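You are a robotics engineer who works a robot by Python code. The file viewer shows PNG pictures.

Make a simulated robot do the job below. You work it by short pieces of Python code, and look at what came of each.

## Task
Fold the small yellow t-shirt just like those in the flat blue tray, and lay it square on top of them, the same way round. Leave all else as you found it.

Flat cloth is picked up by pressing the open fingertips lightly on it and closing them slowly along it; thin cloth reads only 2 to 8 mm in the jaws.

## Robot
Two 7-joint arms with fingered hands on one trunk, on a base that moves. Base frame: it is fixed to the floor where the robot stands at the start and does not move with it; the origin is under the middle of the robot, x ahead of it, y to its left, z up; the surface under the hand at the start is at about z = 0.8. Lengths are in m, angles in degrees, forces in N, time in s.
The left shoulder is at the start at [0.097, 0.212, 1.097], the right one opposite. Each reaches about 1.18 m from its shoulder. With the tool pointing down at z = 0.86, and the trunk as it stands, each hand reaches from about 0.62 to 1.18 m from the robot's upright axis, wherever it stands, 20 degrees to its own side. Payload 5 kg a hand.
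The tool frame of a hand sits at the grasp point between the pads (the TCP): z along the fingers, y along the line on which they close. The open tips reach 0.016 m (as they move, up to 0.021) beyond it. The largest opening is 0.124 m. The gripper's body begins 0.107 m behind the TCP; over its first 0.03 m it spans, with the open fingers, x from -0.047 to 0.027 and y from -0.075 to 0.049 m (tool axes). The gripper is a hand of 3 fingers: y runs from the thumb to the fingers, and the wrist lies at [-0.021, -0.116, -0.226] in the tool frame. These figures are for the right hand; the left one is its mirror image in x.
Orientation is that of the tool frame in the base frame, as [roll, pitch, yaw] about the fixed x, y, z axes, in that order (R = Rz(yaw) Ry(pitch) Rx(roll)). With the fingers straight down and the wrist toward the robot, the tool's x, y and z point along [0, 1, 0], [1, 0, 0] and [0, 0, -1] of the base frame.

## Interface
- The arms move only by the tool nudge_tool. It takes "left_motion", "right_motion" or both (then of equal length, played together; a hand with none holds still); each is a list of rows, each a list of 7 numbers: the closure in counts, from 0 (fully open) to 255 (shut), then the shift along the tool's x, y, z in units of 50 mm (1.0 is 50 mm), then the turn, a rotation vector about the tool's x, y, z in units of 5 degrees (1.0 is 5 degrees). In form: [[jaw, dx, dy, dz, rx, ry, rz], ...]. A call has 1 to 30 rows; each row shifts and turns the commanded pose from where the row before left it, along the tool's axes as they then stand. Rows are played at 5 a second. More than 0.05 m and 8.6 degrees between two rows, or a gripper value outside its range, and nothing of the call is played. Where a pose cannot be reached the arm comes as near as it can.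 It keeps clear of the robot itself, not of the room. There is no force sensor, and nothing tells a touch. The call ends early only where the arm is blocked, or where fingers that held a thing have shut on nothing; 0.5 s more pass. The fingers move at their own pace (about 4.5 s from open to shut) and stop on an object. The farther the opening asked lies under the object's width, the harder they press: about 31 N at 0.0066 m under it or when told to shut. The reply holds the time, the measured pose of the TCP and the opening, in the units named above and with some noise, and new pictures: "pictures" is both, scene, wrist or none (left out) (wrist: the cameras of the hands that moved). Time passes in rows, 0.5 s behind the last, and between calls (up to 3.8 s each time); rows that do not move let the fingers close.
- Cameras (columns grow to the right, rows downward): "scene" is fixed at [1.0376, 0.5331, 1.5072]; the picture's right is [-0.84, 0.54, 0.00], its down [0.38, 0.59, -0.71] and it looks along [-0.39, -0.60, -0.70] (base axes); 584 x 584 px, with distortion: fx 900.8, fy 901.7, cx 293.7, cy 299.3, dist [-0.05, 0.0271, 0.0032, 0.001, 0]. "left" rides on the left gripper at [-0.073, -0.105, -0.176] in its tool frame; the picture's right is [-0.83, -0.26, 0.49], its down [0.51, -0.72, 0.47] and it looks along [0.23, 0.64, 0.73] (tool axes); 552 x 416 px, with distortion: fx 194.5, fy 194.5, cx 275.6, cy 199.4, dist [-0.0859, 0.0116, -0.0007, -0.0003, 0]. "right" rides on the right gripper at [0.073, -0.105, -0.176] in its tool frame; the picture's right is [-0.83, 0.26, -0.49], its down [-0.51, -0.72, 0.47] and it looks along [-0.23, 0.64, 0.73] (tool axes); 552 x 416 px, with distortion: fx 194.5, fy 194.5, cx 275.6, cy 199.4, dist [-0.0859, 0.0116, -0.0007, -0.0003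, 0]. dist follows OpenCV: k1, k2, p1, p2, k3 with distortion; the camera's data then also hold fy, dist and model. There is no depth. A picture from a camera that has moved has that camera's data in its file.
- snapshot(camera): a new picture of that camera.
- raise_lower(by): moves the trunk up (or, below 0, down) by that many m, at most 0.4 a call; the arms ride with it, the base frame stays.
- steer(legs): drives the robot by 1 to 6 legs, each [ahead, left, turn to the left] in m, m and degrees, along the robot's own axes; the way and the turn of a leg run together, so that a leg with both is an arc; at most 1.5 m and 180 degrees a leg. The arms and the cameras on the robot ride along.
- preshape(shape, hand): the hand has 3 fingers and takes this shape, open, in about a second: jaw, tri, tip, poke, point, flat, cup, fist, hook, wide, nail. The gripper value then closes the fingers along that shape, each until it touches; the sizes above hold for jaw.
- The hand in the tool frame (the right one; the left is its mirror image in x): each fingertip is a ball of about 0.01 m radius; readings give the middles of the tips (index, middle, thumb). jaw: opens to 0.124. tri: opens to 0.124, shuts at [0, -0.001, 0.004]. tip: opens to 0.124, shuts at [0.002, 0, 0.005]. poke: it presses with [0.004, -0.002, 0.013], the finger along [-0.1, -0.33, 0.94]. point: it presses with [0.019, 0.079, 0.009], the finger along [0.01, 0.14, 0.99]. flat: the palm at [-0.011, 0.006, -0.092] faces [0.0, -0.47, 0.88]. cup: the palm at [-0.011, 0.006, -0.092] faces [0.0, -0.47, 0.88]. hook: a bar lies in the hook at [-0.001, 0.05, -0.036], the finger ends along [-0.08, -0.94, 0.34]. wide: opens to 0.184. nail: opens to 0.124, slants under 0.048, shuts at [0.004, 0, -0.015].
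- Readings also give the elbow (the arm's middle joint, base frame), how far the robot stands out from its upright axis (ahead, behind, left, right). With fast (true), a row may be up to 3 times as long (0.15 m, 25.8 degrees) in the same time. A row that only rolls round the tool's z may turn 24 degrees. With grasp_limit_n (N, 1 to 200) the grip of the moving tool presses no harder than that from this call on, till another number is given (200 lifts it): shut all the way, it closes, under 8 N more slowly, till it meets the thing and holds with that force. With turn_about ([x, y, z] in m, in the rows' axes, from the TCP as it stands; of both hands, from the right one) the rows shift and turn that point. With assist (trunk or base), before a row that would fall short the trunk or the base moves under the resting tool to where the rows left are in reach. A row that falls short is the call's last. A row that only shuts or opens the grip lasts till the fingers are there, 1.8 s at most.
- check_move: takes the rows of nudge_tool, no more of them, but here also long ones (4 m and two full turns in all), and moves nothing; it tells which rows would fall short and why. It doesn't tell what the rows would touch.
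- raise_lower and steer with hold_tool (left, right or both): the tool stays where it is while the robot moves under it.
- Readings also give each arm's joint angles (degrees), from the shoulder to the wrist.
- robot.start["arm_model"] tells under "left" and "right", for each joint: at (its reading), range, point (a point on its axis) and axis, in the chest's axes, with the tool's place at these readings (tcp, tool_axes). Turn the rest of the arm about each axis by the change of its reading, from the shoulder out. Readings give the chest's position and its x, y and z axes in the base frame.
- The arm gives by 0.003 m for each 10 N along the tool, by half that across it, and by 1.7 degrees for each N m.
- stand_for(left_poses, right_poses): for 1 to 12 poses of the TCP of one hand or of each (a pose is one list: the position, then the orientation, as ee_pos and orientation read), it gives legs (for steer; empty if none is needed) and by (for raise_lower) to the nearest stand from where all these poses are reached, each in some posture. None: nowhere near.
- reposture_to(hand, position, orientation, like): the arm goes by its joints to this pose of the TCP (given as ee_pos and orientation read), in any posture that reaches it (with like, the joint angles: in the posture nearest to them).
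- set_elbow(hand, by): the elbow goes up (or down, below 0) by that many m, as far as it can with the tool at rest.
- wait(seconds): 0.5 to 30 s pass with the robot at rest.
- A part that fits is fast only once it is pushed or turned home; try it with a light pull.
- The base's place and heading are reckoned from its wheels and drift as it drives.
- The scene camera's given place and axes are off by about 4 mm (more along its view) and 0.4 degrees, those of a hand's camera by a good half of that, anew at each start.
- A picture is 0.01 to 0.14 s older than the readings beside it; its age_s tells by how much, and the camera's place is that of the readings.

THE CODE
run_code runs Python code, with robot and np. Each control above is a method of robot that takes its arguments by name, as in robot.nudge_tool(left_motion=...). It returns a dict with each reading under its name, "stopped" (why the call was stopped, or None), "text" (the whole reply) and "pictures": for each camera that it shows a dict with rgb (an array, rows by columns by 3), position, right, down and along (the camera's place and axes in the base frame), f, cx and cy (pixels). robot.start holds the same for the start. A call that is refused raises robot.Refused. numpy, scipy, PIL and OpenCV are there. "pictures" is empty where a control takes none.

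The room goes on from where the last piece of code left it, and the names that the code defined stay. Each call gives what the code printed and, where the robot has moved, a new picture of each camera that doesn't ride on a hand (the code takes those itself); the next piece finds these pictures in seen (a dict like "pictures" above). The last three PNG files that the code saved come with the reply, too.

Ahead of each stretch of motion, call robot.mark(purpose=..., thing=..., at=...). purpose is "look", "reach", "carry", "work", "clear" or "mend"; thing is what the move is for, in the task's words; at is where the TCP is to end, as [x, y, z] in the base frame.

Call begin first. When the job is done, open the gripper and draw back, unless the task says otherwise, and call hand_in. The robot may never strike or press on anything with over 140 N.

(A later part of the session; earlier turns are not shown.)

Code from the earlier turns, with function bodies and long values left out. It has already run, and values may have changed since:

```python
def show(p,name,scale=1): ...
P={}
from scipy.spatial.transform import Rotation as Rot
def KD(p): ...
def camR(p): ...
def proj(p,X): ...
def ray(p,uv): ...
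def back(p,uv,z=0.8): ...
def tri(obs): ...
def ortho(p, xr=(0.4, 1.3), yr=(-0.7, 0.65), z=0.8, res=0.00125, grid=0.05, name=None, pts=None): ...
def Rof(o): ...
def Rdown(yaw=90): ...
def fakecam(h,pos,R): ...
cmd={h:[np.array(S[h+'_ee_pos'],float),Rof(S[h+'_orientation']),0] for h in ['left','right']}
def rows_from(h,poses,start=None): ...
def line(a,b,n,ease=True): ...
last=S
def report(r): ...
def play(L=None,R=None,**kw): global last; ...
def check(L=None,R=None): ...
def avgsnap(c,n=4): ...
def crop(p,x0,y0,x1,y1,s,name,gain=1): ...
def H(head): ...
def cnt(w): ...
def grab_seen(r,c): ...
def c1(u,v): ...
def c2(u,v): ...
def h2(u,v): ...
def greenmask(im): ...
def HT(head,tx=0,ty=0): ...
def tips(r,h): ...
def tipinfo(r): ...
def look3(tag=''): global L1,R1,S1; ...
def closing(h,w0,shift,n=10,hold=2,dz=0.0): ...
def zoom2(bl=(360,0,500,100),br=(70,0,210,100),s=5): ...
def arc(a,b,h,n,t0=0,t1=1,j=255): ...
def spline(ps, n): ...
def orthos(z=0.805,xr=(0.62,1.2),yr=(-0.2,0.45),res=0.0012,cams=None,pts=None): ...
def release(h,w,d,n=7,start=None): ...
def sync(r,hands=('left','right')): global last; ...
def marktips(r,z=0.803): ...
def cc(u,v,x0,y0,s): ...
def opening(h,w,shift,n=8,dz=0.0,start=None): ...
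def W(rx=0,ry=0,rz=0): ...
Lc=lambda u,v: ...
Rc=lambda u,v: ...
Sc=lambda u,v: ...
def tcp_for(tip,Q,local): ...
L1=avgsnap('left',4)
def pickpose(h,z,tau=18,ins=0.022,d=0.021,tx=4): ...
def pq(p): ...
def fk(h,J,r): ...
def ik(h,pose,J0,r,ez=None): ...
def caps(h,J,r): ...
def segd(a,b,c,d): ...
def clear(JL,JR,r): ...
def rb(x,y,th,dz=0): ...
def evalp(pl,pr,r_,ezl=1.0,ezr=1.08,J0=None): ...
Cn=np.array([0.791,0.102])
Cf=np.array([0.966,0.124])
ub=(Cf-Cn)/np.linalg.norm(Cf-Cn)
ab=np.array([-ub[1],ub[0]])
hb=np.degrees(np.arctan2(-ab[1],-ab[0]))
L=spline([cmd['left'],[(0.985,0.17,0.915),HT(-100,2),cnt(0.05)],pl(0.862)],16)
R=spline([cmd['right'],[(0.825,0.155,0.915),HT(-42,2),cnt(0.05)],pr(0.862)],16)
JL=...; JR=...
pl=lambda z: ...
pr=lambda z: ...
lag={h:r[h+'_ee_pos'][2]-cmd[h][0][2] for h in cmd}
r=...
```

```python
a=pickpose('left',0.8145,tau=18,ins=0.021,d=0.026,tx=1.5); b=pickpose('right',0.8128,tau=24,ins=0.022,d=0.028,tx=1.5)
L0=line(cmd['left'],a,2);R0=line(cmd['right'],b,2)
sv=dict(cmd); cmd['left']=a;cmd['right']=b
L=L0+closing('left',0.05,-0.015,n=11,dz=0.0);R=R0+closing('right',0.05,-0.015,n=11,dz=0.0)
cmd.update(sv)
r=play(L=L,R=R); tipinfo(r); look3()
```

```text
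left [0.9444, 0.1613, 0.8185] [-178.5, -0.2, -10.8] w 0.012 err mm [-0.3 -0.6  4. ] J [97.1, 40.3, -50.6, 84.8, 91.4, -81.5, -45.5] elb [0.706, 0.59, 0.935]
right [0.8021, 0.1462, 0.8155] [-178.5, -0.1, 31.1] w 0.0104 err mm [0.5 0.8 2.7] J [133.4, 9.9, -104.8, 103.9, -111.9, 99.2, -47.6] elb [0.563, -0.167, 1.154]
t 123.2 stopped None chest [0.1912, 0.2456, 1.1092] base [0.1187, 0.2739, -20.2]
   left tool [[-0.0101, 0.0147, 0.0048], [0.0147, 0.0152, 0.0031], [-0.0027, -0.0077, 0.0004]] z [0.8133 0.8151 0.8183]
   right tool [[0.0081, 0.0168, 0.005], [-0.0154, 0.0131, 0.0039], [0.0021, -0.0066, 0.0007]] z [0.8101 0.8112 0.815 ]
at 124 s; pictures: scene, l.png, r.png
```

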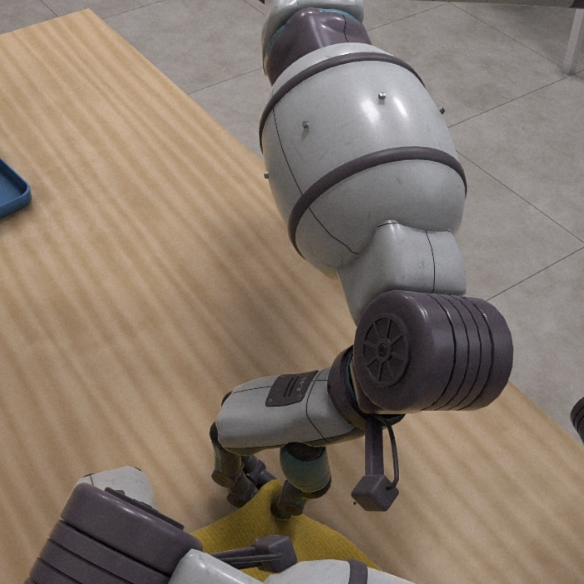

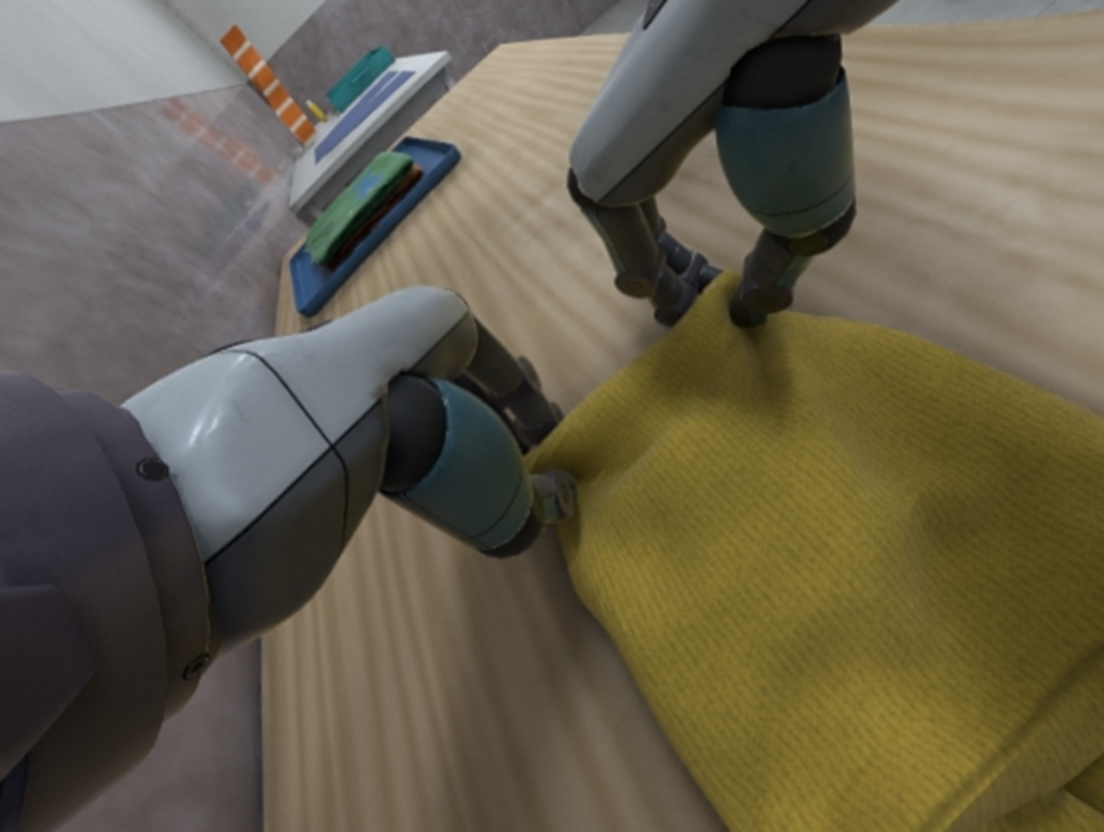

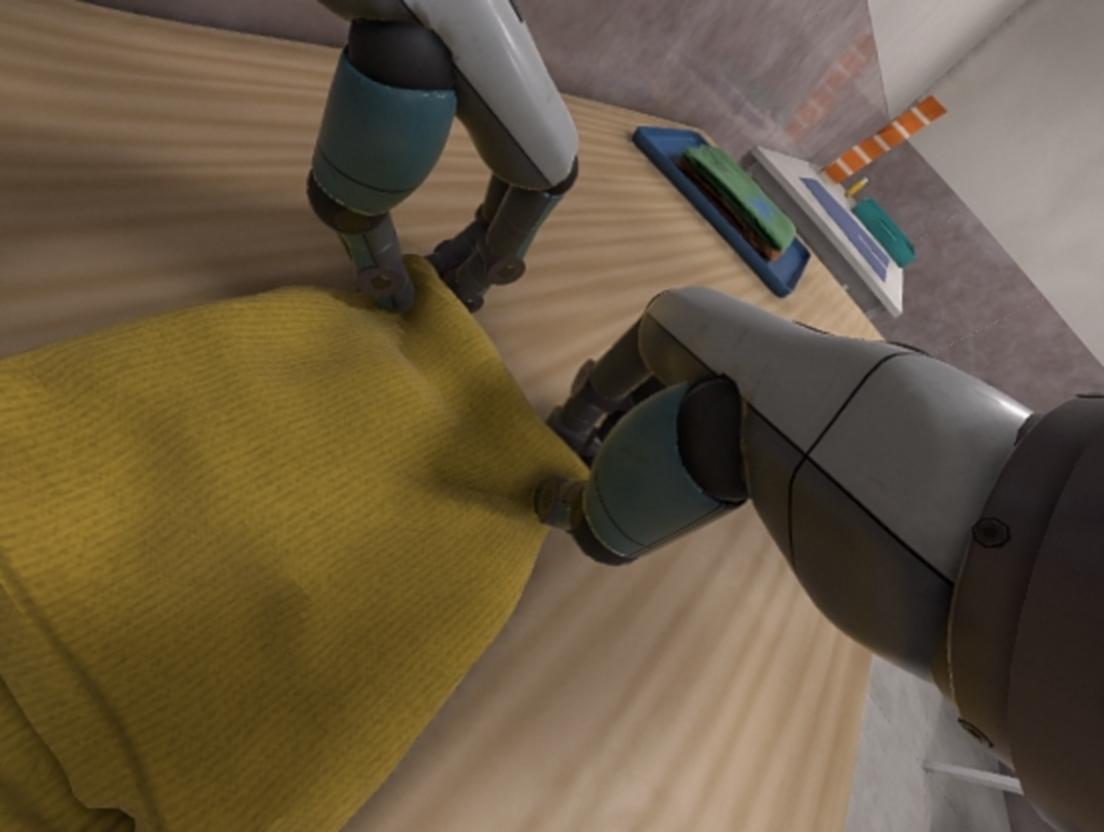

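```python
def pair(c,z,half=0.075,head=-83,tl=22,tr=15,pitch=0,j=255,dz=0):
    # c: centre xy; hands either side of it; pitch>0 leans the wrists toward the heading
    hd=np.radians(head); f=np.array([np.cos(hd),np.sin(hd),0]); l=np.array([-f[1],f[0],0])
    Wp=Rot.from_rotvec(l*np.radians(pitch)); C=np.r_[c,z]
    return [C+l*half,Wp*H(head-tl),j],[C-l*half,Wp*H(head+tr),j]
J0=[last['left_joint angles'],last['right_joint angles']]
for c,z,pit in [((0.84,0.345),0.82,0),((0.85,0.28),0.94,0),((0.865,0.19),1.01,8),((0.885,0.08),1.0,12),((0.848,0.295),0.845,0)]:
    a,b=pair(c,z,pitch=pit,head=-82,tl=25,tr=14)
    JL,JR,t=evalp(a,b,last,max(0.96,z+0.05),min(1.27,z+0.36),J0=J0); print(c,z,t)
```

```text
(0.84, 0.345) 0.82 JL [ 89.  59. -45.  92. 105. -85. -61.] JR [ 137.  -14. -106.   92.  -97.  104.  -30.] elL [0.63 0.73 0.96] elR [0.61 0.02 1.18] err 0.000 0.000 [(0.004, 'bulge', 'cam'), (0.032, 'fore', 'cam')]
(0.85, 0.28) 0.94 JL [101.  52. -44.  90. 104. -93. -51.] JR [ 148.   -5. -102.   96.  -90.  105.  -36.] elL [0.68 0.67 0.99] elR [ 0.57 -0.04  1.27] err 0.000 0.000 [(0.016, 'bulge', 'cam'), (0.042, 'fore', 'cam')]
(0.865, 0.19) 1.01 JL [117.  41. -56.  80. 103. -98. -44.] JR [147.   9. -95.  99. -91. 105. -45.] elL [0.74 0.58 1.06] elR [ 0.54 -0.15  1.27] err 0.000 0.000 [(0.029, 'bulge', 'cam'), (0.043, 'cam', 'cam')]
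(0.885, 0.08) 1.0 JL [ 117.   24.  -51.   66.   91. -103.  -43.] JR [ 148.   21. -100.  101.  -92.   97.  -54.] elL [0.76 0.45 1.05] elR [ 0.49 -0.23  1.27] err 0.000 0.000 [(0.027, 'bulge', 'cam'), (0.043, 'cam', 'cam')]
(0.848, 0.295) 0.845 JL [ 94.  54. -46.  91. 103. -86. -57.] JR [ 140.   -8. -106.   96.  -96.  103.  -32.] elL [0.66 0.7  0.96] elR [ 0.6  -0.02  1.2 ] err 0.000 0.000 [(0.011, 'bulge', 'cam'), (0.038, 'fore', 'cam')]
at 124 s; pictures: none, as the robot has not moved
```

```python
robot.mark(purpose="mend",thing="set the hem of the yellow t-shirt back behind the collar",at=[0.91,0.355,0.83])
L=opening('left',0.052,0.02,n=9,dz=0.005);R=opening('right',0.052,0.02,n=9,dz=0.005)
L=[[p,Q,min(jj,cnt(0.014+0.0045*i))] for i,(p,Q,jj) in enumerate(L)];R=[[p,Q,min(jj,cnt(0.014+0.0045*i))] for i,(p,Q,jj) in enumerate(R)]
jl=cnt(0.058);jr=cnt(0.04)
hl=[np.array([0.912,0.355,0.885]),HT(-108,0),jl]; hr=[np.array([0.772,0.335,0.875]),HT(-66,0),jr]
L+=spline([L[-1],[(0.94,0.15,0.875),HT(-101,1),jl],[(0.928,0.25,0.9),HT(-105,0),jl],hl],16)
R+=spline([R[-1],[(0.81,0.135,0.872),HT(-59,1),cnt(0.052)],[(0.79,0.235,0.897),HT(-62,0),jr],hr],16)
r=check(L=L,R=R)
if r['text'].startswith('every row'):
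    r=play(L=L,R=R); print(clear(r['left_joint angles'],r['right_joint angles'],r)); look3(); marktips(r,0.808)
```

```text
every row is in reach
left fingertips at the last pose, as now bent (base frame): [[0.898, 0.344, 0.879], [0.922, 0.336, 0.88], [0.913, 0.363, 0.884]]
right fingertips at the last pose, as now bent (base frame): [[0.788, 0.325, 0.87], [0.764, 0.317, 0.871], [0.771, 0.343, 0.874]]
left [0.9289, 0.2426, 0.8992] [179.9, -0.4, -14.9] w 0.0588 err mm [  16.9 -112.4   14.2] J [99.0, 48.4, -46.2, 89.6, 100.2, -88.0, -48.8] elb [0.691, 0.6511, 0.969]
right [0.7912, 0.2277, 0.8965] [-179.7, 0.1, 28.4] w 0.04 err mm [  19.2 -107.3   21.5] J [142.3, 0.4, -102.8, 99.9, -99.7, 102.7, -42.3] elb [0.5781, -0.0869, 1.2269]
t 128.0 stopped stopped in row 20 (left hand): the arm was blocked; the commanded pose is now the measured one chest [0.192, 0.245, 1.1093] base [0.1187, 0.2739, -20.2]
[(np.float64(0.018), 'bulge', 'cam'), (np.float64(0.038), 'cam', 'cam'), (np.float64(0.043), 'fore', 'cam'), (np.float64(0.062), 'hand', 'hand')]
at 128 s; pictures: scene, l.png, r.png, c1.png
```

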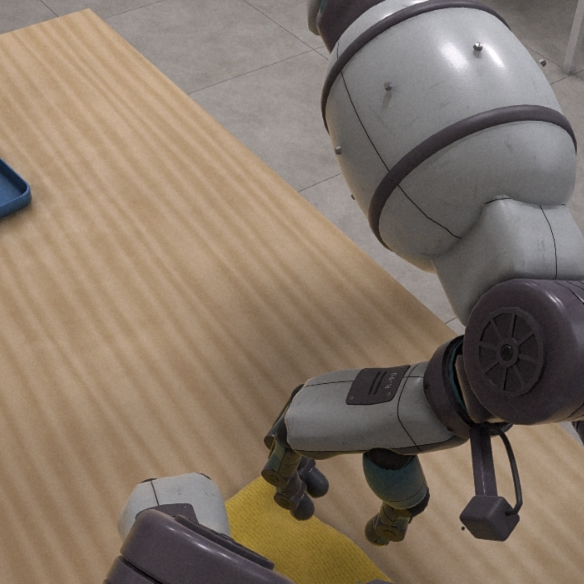

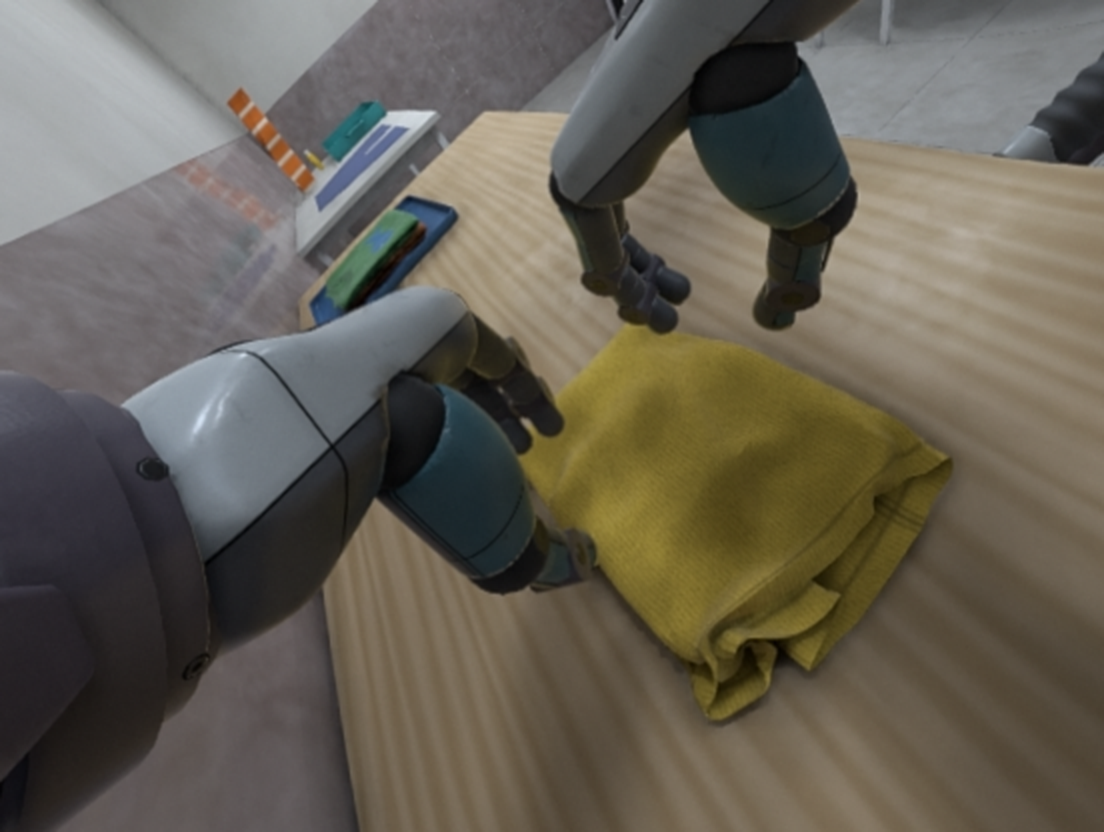

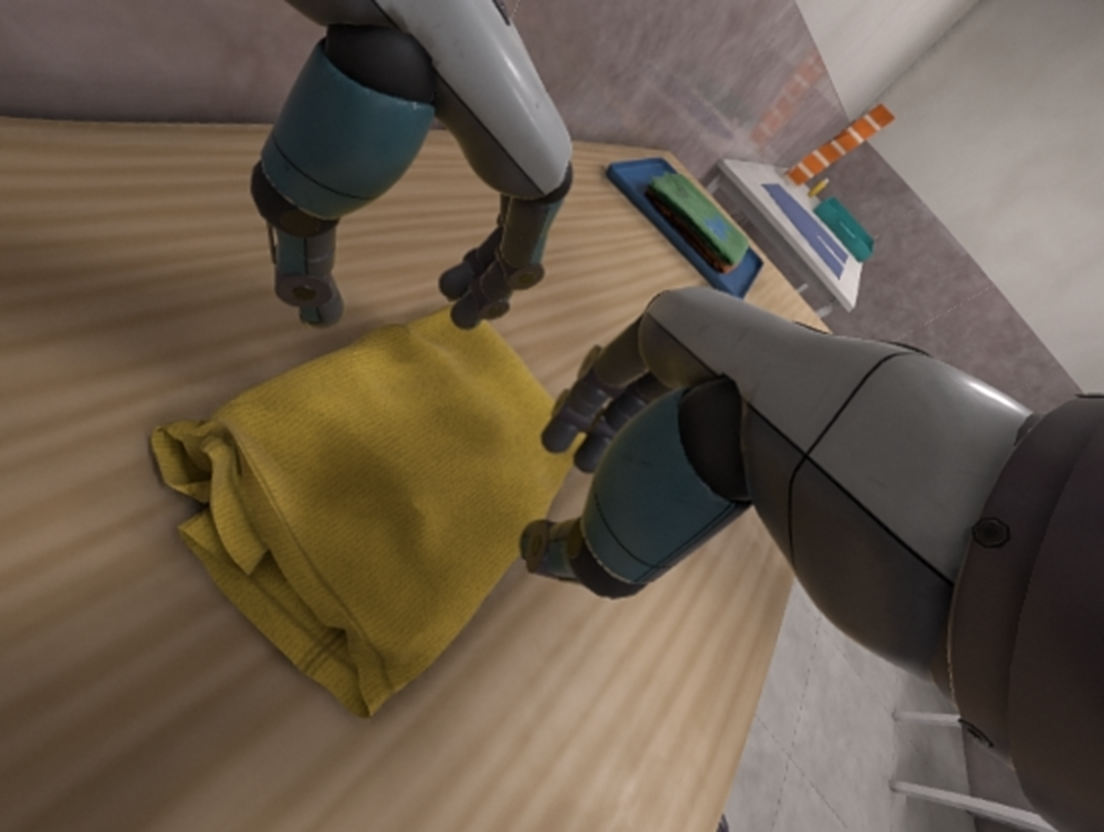

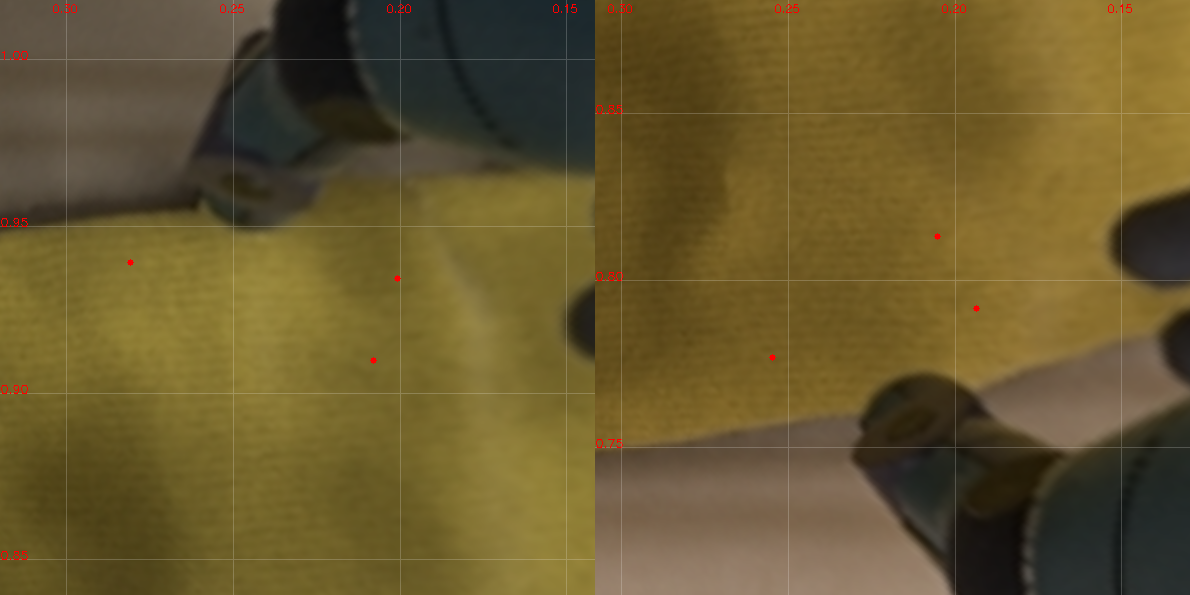

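```python
sync(last); cmd['left'][2]=jl; cmd['right'][2]=jr
print(last['text'][:1500])
for uv in [(110,212),(200,270),(285,322)]:
    d=ray(P['left'],h2(*uv))[0]; p=P['left']['position']
    print(uv,[ (p+d*(xw-p[0])/d[0]).round(3) for xw in (1.25,1.28)])
# the top edge of the dado on both walls
for uv in [(110,212),(285,3),(3,290)]:
    d=ray(P['left'],h2(*uv))[0]; print(uv,d)
JL,JR=last['left_joint angles'],last['right_joint angles']
for i in range(16,25):
    a=ik('left',L[i],JL,last,0.965); print(i+1,L[i][0],fk('left',a,last)[0][3],fk('left',a,last)[0][5])
```

```text
left [0.9289, 0.2426, 0.8992] [179.9, -0.4, -14.9] w 0.0588 err mm [0. 0. 0.] J [99.0, 48.4, -46.2, 89.6, 100.2, -88.0, -48.8] elb [0.691, 0.6511, 0.969]
right [0.7912, 0.2277, 0.8965] [-179.7, 0.1, 28.4] w 0.04 err mm [0. 0. 0.] J [142.3, 0.4, -102.8, 99.9, -99.7, 102.7, -42.3] elb [0.5781, -0.0869, 1.2269]
t 128.0 stopped stopped in row 20 (left hand): the arm was blocked; the commanded pose is now the measured one chest [0.192, 0.245, 1.1093] base [0.1187, 0.2739, -20.2]
time_s: 128.0
left_ee_pos: [0.9289, 0.2426, 0.8992]
left_orientation: [179.9, -0.4, -14.9]
left_width: 0.0588
left_shape: jaw
left_fingertips: [[-0.0094, 0.0384, 0.0048], [0.0159, 0.0389, 0.0058], [0.0001, -0.0397, 0.0024]]
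left_joint angles: [99.0, 48.4, -46.2, 89.6, 100.2, -88.0, -48.8]
left_elbow: [0.691, 0.6511, 0.969]
right_ee_pos: [0.7912, 0.2277, 0.8965]
right_orientation: [-179.7, 0.1, 28.4]
right_width: 0.04
right_shape: jaw
right_fingertips: [[0.0089, 0.0301, 0.005], [-0.0158, 0.0303, 0.0049], [0.0004, -0.0306, 0.003]]
right_joint angles: [142.3, 0.4, -102.8, 99.9, -99.7, 102.7, -42.3]
right_elbow: [0.5781, -0.0869, 1.2269]
left joints allow a turn about the tool's z of: [130.0, -50.0]
right joints allow a turn about the tool's z of: [250.0, -110.0]
trunk travel left (down, up): [-0.286, 0.278]
robot x, y, heading: [0.1187, 0.2739, -20.2]
stands out: [0.84, 0.3, 0.65, 0.28]
chest position: [0.192, 0.245, 1.1093]
chest axes: [[0.7635, -0.2796, -0.5822], [0.3445, 0.9388, 0.0008], [0.5463, -0.2012, 0.8131]]
stopped in row 20 (left hand): the arm was blocked; the commanded pose is now the measured one
(110, 212) [array([1.25 , 0.775, 1.203]), array([1.28 , 0.798, 1.207])]
(200, 270) [array([1.25 , 0.774, 1.092]), array([1.28 , 0.797, 1.09 ])]
(285, 322) [array([1.25 , 0.769, 0.962]), array([1.28 , 0.791, 0.953])]
(110, 212) [0.7932 0.6012 0.0971]
(285, 3) [0.9773 0.176  0.1177]
(3, 290) [0.6632 0.7382 0.1237]
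17 [0.9317 0.2209 0.898 ] [0.6992 0.6305 0.965 ] [0.9801 0.3271 1.1241]
18 [0.9287 0.2451 0.8999] [0.691  0.6474 0.965 ] [0.9788 0.3513 1.1256]
19 [0.9259 0.2655 0.8998] [0.6834 0.6617 0.965 ] [0.9772 0.3714 1.1254]
20 [0.9231 0.2849 0.8988] [0.6757 0.675  0.965 ] [0.9754 0.3903 1.1243]
21 [0.9204 0.303  0.8969] [0.6681 0.6873 0.965 ] [0.9737 0.4079 1.1225]
22 [0.9178 0.3193 0.8943] [0.6608 0.6984 0.965 ] [0.972  0.4238 1.1199]
23 [0.9156 0.3335 0.8912] [0.654 0.708 0.965] [0.9704 0.4376 1.1168]
24 [0.9136 0.3455 0.888 ] [0.6481 0.716  0.965 ] [0.9691 0.4493 1.1136]
25 [0.912 0.355 0.885] [0.6432 0.7223 0.965 ] [0.968  0.4585 1.1106]
at 128 s; pictures: none, as the robot has not moved
```

```python
r=robot.steer(legs=[[-0.008,-0.277,20]]); sync(r)
jl=cnt(0.058);jr=cnt(0.04)
hl=[np.array([0.912,0.352,0.885]),HT(-78,0),jl]; hr=[np.array([0.772,0.335,0.875]),HT(58,0),jr]
L=spline([cmd['left'],[(0.89,0.31,0.90),HT(-82,0),jl],hl],16)
R=spline([cmd['right'],[(0.745,0.27,0.90),HT(20,0),jr],hr],16)
c=check(L=L,R=R)
JL,JR=last['left_joint angles'],last['right_joint angles']
for i in (3,7,11,15):
    JL,JR,t=evalp(L[i],R[i],last,0.97,1.2,J0=[JL,JR]); print(i,t)
look3(); orthos(z=0.808)
```

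```text
left [0.83, 0.2507, 0.8987] [179.8, -0.3, 5.3] w 0.0588 err mm [0. 0. 0.] J [99.0, 48.4, -46.2, 89.6, 100.2, -88.0, -48.7] elb [0.466, 0.5508, 0.9689]
right [0.7061, 0.1893, 0.8958] [-179.8, 0.2, 48.5] w 0.04 err mm [0. 0. 0.] J [142.3, 0.3, -102.8, 99.9, -99.7, 102.7, -42.3] elb [0.615, -0.1809, 1.227]
t 131.2 stopped None chest [0.1379, -0.001, 1.1093] base [0.055, -0.0036, 0.0]
every row is in reach
left fingertips at the last pose, as now bent (base frame): [[0.911, 0.312, 0.88], [0.936, 0.316, 0.88], [0.904, 0.39, 0.882]]
right fingertips at the last pose, as now bent (base frame): [[0.78, 0.365, 0.871], [0.801, 0.352, 0.871], [0.755, 0.308, 0.873]]
3 JL [100.  47. -45.  85.  99. -90. -51.] JR [ 139.    3.  -99.  102. -112.   96.  -63.] elL [0.48 0.54 0.97] elR [ 0.62 -0.2   1.2 ] err 0.000 0.000 [(0.035, 'bulge', 'cam'), (0.052, 'hand', 'fing')]
7 JL [101.  45. -43.  78.  97. -92. -55.] JR [ 139.    6. -100.  101. -116.   74.  -93.] elL [0.49 0.53 0.97] elR [ 0.62 -0.22  1.2 ] err 0.000 0.000 [(0.046, 'hand', 'fing'), (0.056, 'hand', 'hand')]
11 JL [101.  44. -41.  72.  95. -94. -57.] JR [ 139.    5. -103.   93. -109.   54. -122.] elL [0.49 0.52 0.97] elR [ 0.62 -0.22  1.2 ] err 0.000 0.000 [(0.058, 'hand', 'fing'), (0.061, 'hand', 'hand')]
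15 JL [101.  44. -41.  69.  94. -93. -59.] JR [ 139.    2. -106.   86.  -95.   43. -147.] elL [0.49 0.53 0.97] elR [ 0.62 -0.19  1.2 ] err 0.000 0.000 [(0.053, 'bulge', 'hand'), (0.058, 'bulge', 'fing')]
at 131 s; pictures: scene, l.png, r.png, c1.png
```

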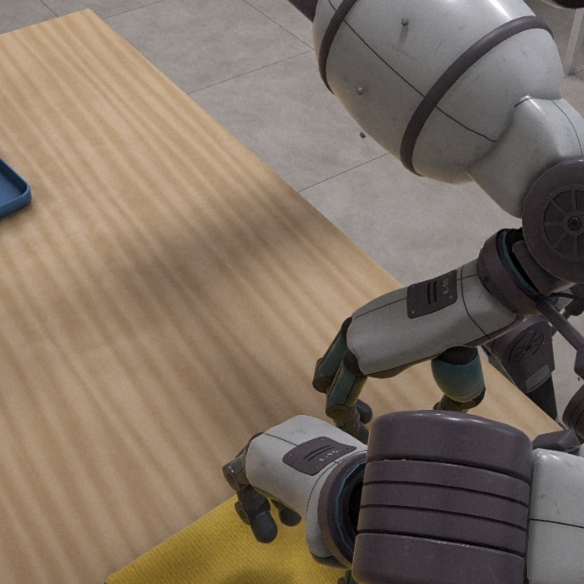

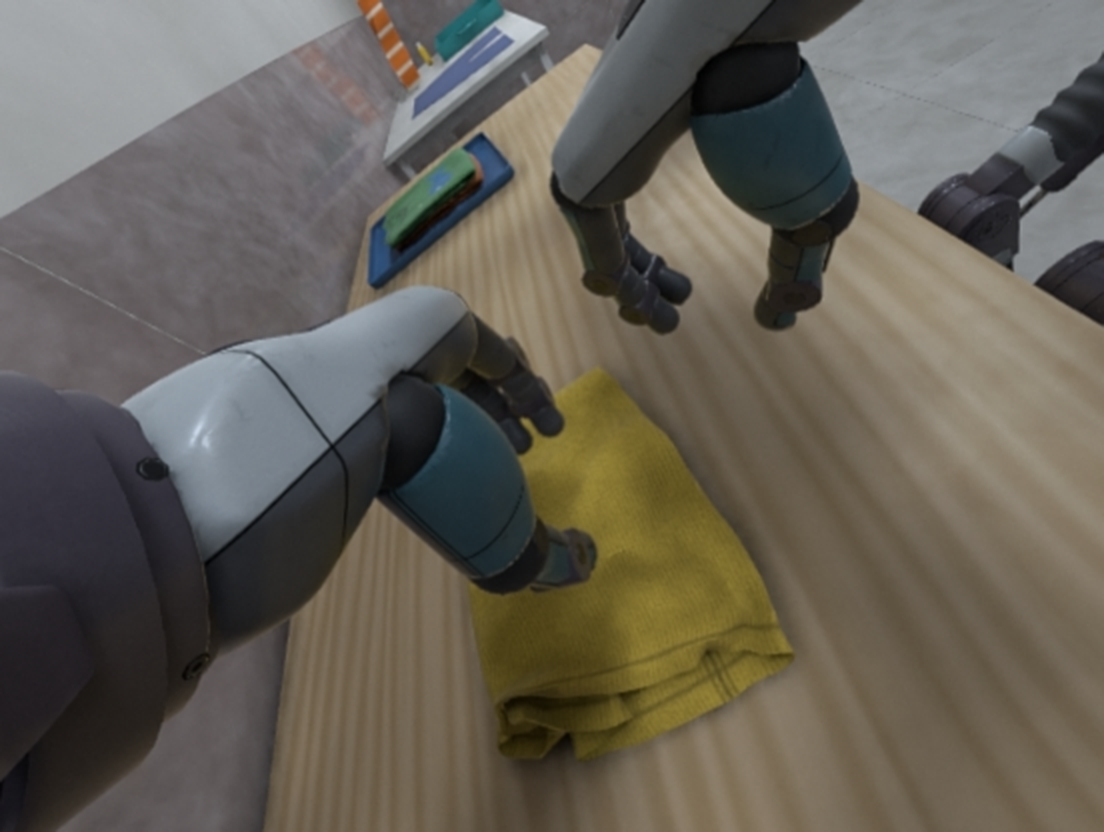

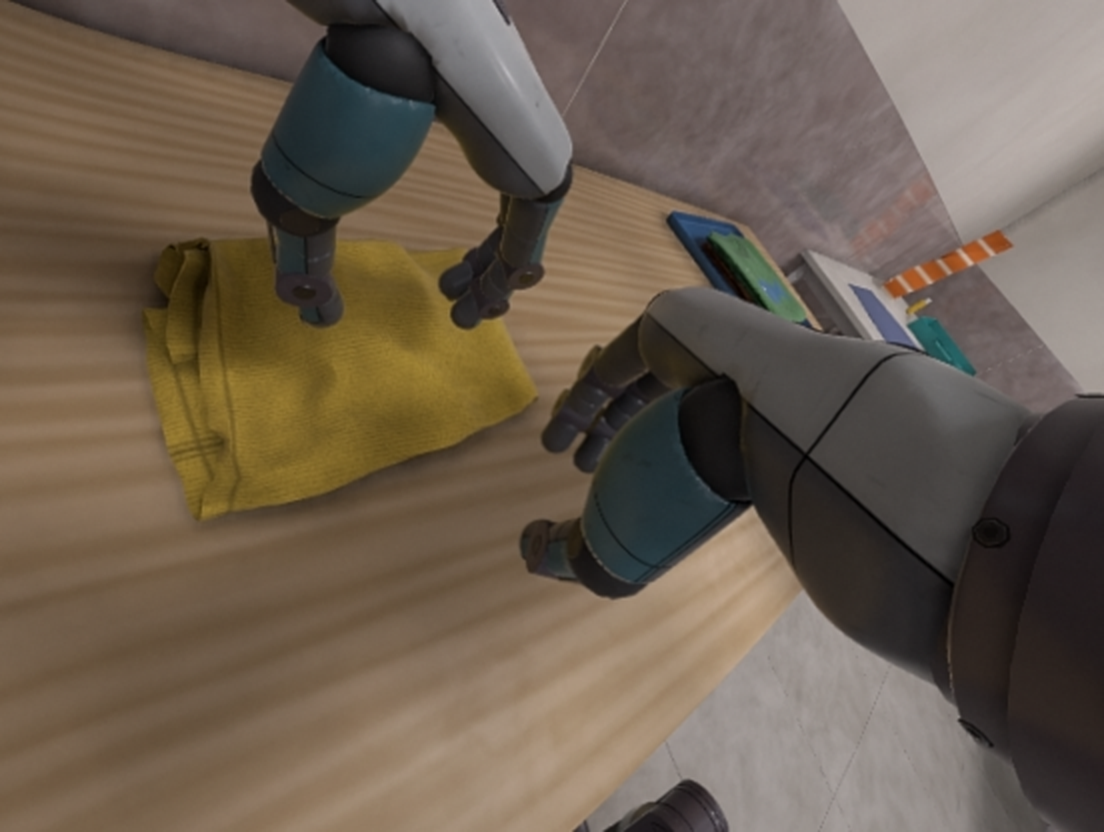

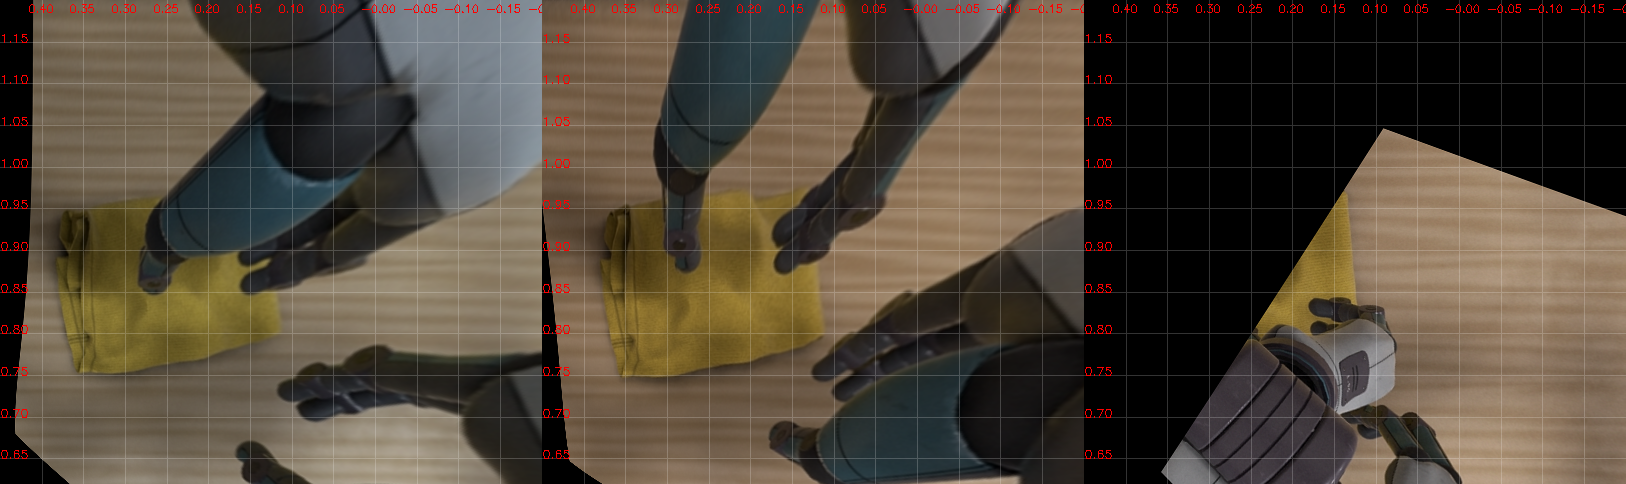

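```python
jl=cnt(0.056);jr=cnt(0.04)
hl=[np.array([0.915,0.358,0.865]),HT(-80,0),jl]; hr=[np.array([0.771,0.339,0.855]),HT(67,-3),jr]
L=spline([cmd['left'],[(0.895,0.325,0.895),HT(-82,0),jl],hl],17)
R=spline([cmd['right'],[(0.75,0.29,0.892),HT(35,0),jr],hr],17)
c=check(L=L,R=R)
if c['text'].startswith('every row'):
    r=play(L=L,R=R); look3(); marktips(r,0.81)
```

```text
every row is in reach
left fingertips at the last pose, as now bent (base frame): [[0.913, 0.318, 0.86], [0.938, 0.322, 0.86], [0.908, 0.397, 0.862]]
right fingertips at the last pose, as now bent (base frame): [[0.774, 0.37, 0.852], [0.797, 0.36, 0.852], [0.758, 0.31, 0.851]]
Traceback (most recent call last):
  File "code59", line 8, in <module>
    r=play(L=L,R=R); look3(); marktips(r,0.81)
  File "code3", line 33, in play
    r=robot.nudge_tool(**a,**kw)
Refused: row 7 steps farther than a row can; nothing moved
at 131 s; pictures: scene
```

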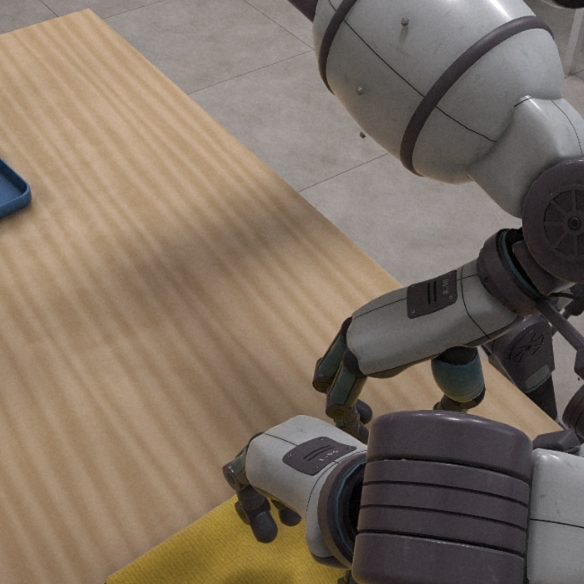

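```python
L=spline([cmd['left'],[(0.895,0.325,0.895),HT(-82,0),jl],hl],20)
R=spline([cmd['right'],[(0.75,0.29,0.892),HT(30,0),jr],hr],20)
r=play(L=L,R=R); look3(); marktips(r,0.81)
```

```text
left [0.9151, 0.3579, 0.8657] [-179.7, 0.0, 10.1] w 0.0557 err mm [ 0.1 -0.1  0.7] J [102.6, 45.2, -47.0, 67.0, 97.7, -90.7, -62.8] elb [0.491, 0.531, 0.9811]
right [0.77, 0.3379, 0.8551] [177.0, -0.2, 157.0] w 0.04 err mm [-1.  -1.1  0.1] J [131.0, 4.1, -99.6, 85.3, -96.1, 42.7, -160.5] elb [0.6319, -0.213, 1.1371]
t 135.7 stopped None chest [0.1374, -0.0018, 1.1094] base [0.0549, -0.004, 0.0]
at 136 s; pictures: scene, l.png, r.png, c1.png
```

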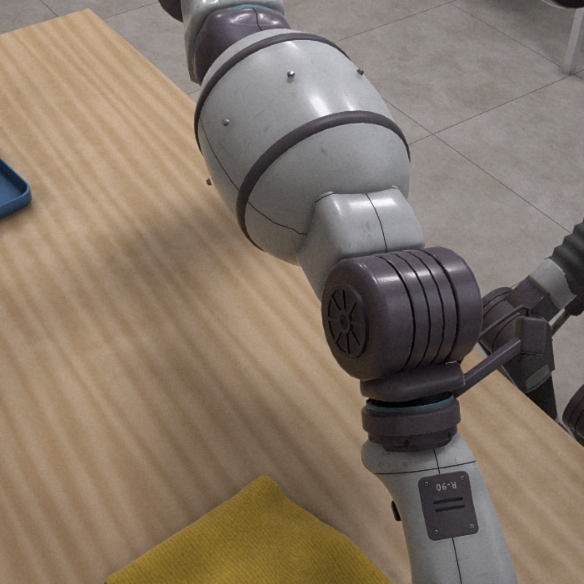

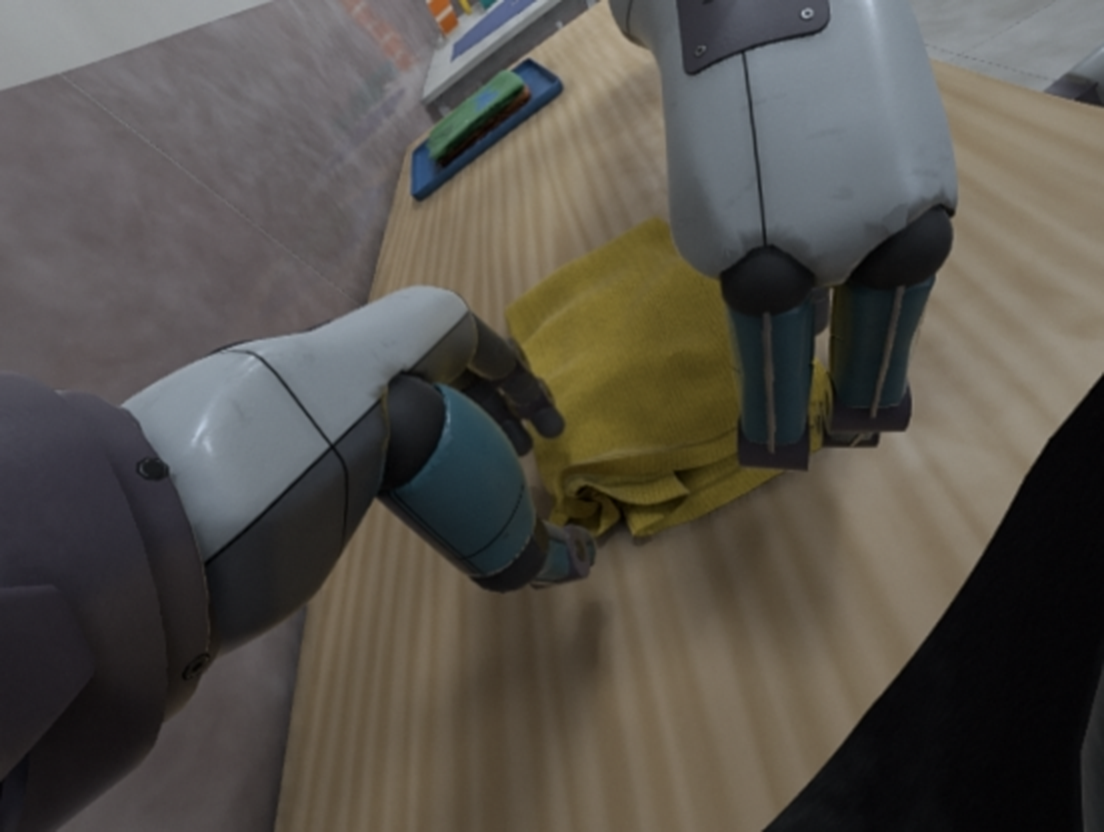

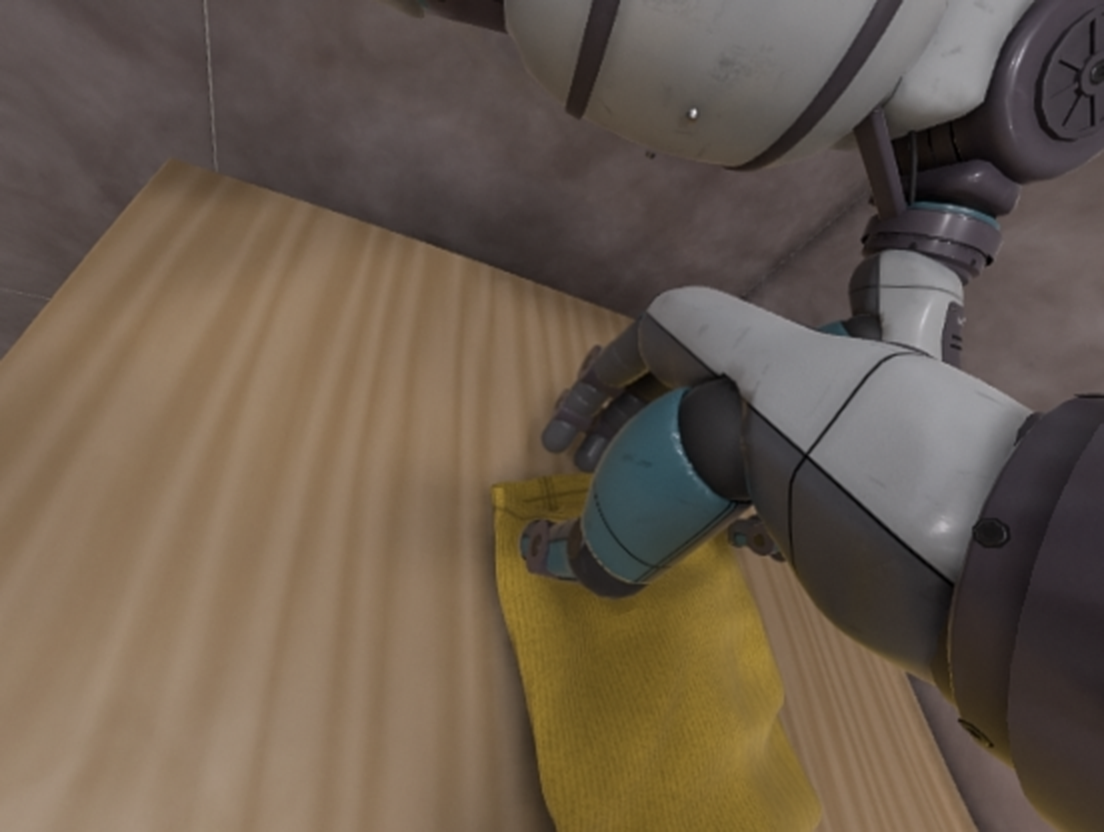

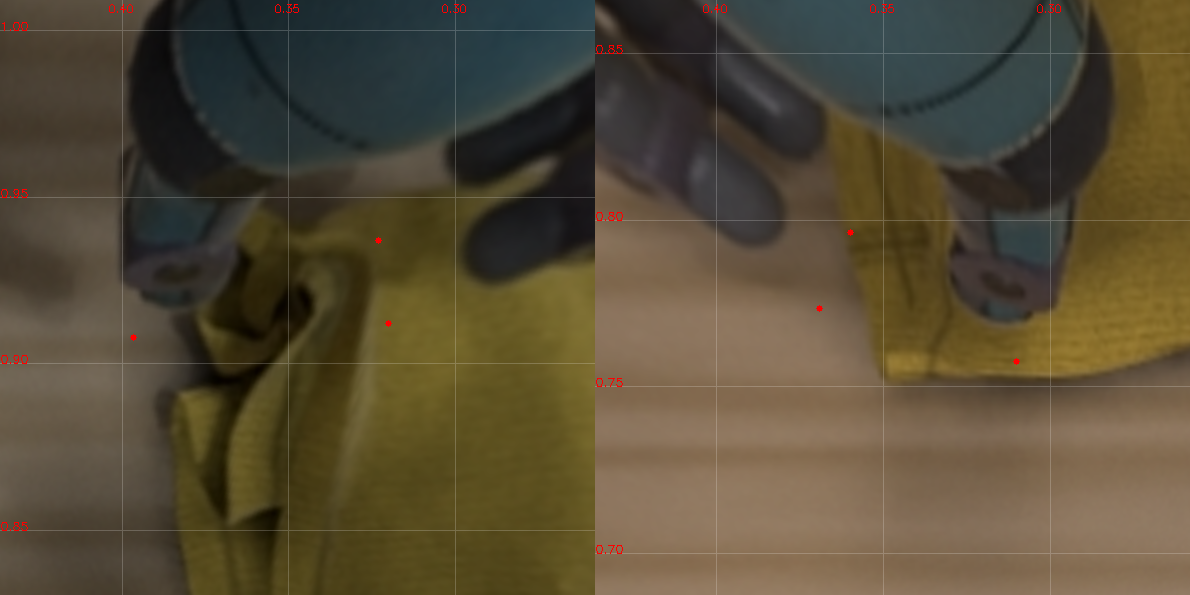

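```python
r=play(L=line(cmd['left'],[(0.916,0.356,0.8245),HT(-80,0),jl],6),R=line(cmd['right'],[(0.772,0.331,0.8135),HT(67,-3),jr],6)); tipinfo(r)
lag={h:r[h+'_ee_pos'][2]-cmd[h][0][2] for h in cmd}; print(lag)
if 0.002<lag['right']<0.008 and lag['left']<0.005:
    r=play(L=closing('left',0.056,0.018,n=12,dz=-0.001),R=closing('right',0.04,-0.003,n=12,dz=0.0)); tipinfo(r)
look3()
```

```text
left [0.9157, 0.3545, 0.8269] [-179.8, -0.1, 10.0] w 0.0557 err mm [-0.3 -1.5  2.4] J [99.6, 44.8, -46.7, 66.7, 96.9, -88.5, -64.6] elb [0.4869, 0.5279, 0.9629]
right [0.7705, 0.3299, 0.8169] [177.1, -0.2, 156.9] w 0.04 err mm [-1.5 -1.1  3.4] J [128.5, 4.7, -101.2, 85.6, -99.0, 40.8, -159.7] elb [0.633, -0.2169, 1.1159]
t 137.4 stopped None chest [0.1367, -0.0021, 1.1097] base [0.0549, -0.004, 0.0]
   left tool [[-0.0095, 0.0369, 0.0048], [0.0155, 0.0383, 0.0053], [-0.0004, -0.0393, 0.0031]] z [0.822  0.8215 0.8239]
   right tool [[0.0089, 0.0301, 0.005], [-0.0158, 0.0303, 0.0049], [0.0003, -0.0298, 0.003]] z [0.8135 0.8135 0.8124]
{'left': np.float64(0.0023999999999999577), 'right': np.float64(0.0033999999999999586)}
left [0.9187, 0.3378, 0.8249] [-179.8, -0.1, 10.0] w 0.0064 err mm [-0.4 -0.5  1.4] J [99.5, 43.8, -46.8, 67.4, 96.2, -87.9, -63.3] elb [0.491, 0.522, 0.96]
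right [0.77, 0.3281, 0.8141] [176.9, -0.2, 156.9] w 0.0056 err mm [-0.8 -0.1  0.6] J [128.4, 4.9, -101.4, 86.0, -99.5, 40.5, -159.4] elb [0.633, -0.22, 1.1142]
t 141.3 stopped None chest [0.1371, -0.002, 1.1096] base [0.055, -0.004, 0.0]
   left tool [[-0.0057, 0.0128, 0.0046], [0.0164, 0.0088, 0.0026], [-0.0003, -0.0073, 0.0009]] z [0.8202 0.8223 0.824 ]
   right tool [[0.0085, 0.0119, 0.0044], [-0.0159, 0.0101, 0.0039], [-0.0009, -0.0039, 0.0009]] z [0.8104 0.8107 0.813 ]
at 141 s; pictures: scene, l.png, r.png
```

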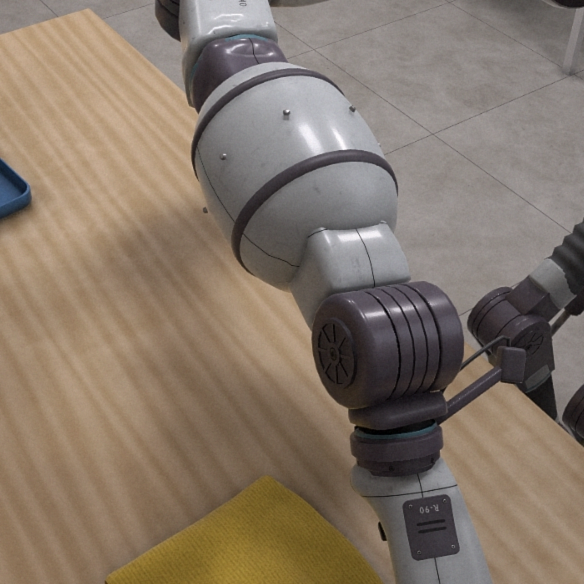

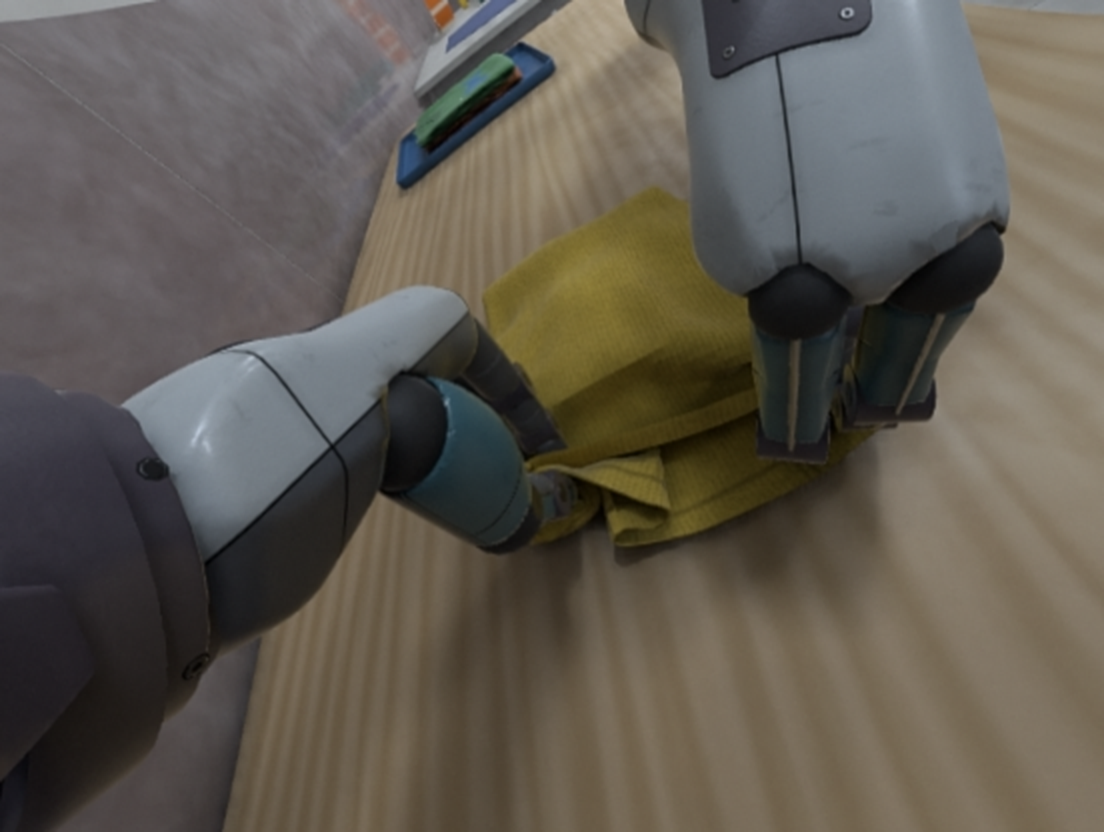

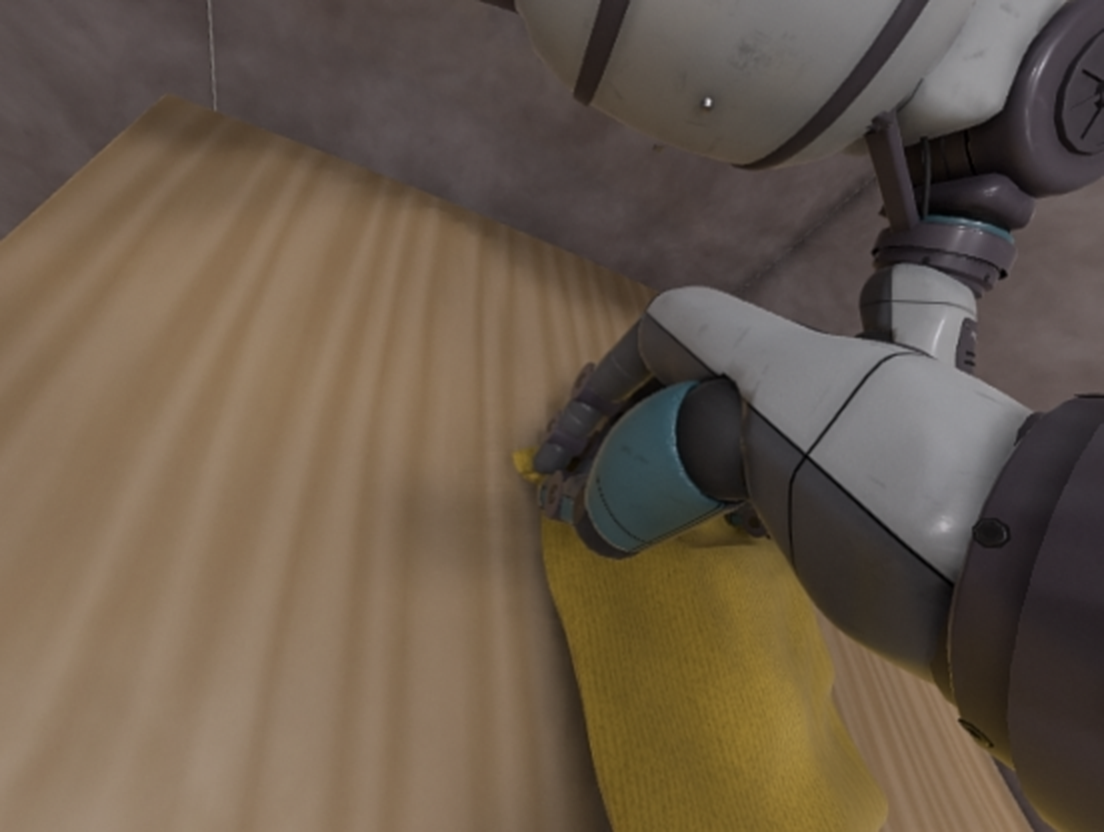

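```python
L=spline([cmd['left'],[(0.924,0.322,0.87),HT(-80,0),255],[(0.934,0.275,0.93),HT(-80,0),255]],9)
R=spline([cmd['right'],[(0.773,0.31,0.868),HT(65,-1),255],[(0.779,0.258,0.93),HT(62,0),255]],9)
r=play(L=L,R=R); tipinfo(r); look3(); crop(L1,230,130,520,400,4,'c2.png',1.6)
```

```text
left [0.9335, 0.2738, 0.9308] [-179.8, -0.1, 10.0] w 0.0064 err mm [-0.5 -1.2  0.8] J [108.0, 39.1, -47.3, 68.0, 95.6, -92.3, -54.5] elb [0.531, 0.4911, 1.003]
right [0.7779, 0.2583, 0.9292] [-180.0, 0.0, 151.9] w 0.0056 err mm [-1.1  0.3 -0.8] J [137.1, 12.0, -97.4, 91.8, -91.9, 49.7, -158.1] elb [0.62, -0.279, 1.1881]
t 143.5 stopped None chest [0.1375, -0.002, 1.1091] base [0.0549, -0.004, 0.0]
   left tool [[-0.0057, 0.0128, 0.0046], [0.0164, 0.0088, 0.0026], [-0.0003, -0.0073, 0.0009]] z [0.9261 0.9282 0.9299]
   right tool [[0.0085, 0.0119, 0.0044], [-0.0159, 0.0101, 0.0039], [-0.0011, -0.0042, -0.0009]] z [0.9248 0.9253 0.9301]
at 145 s; pictures: scene, l.png, r.png, c2.png
```

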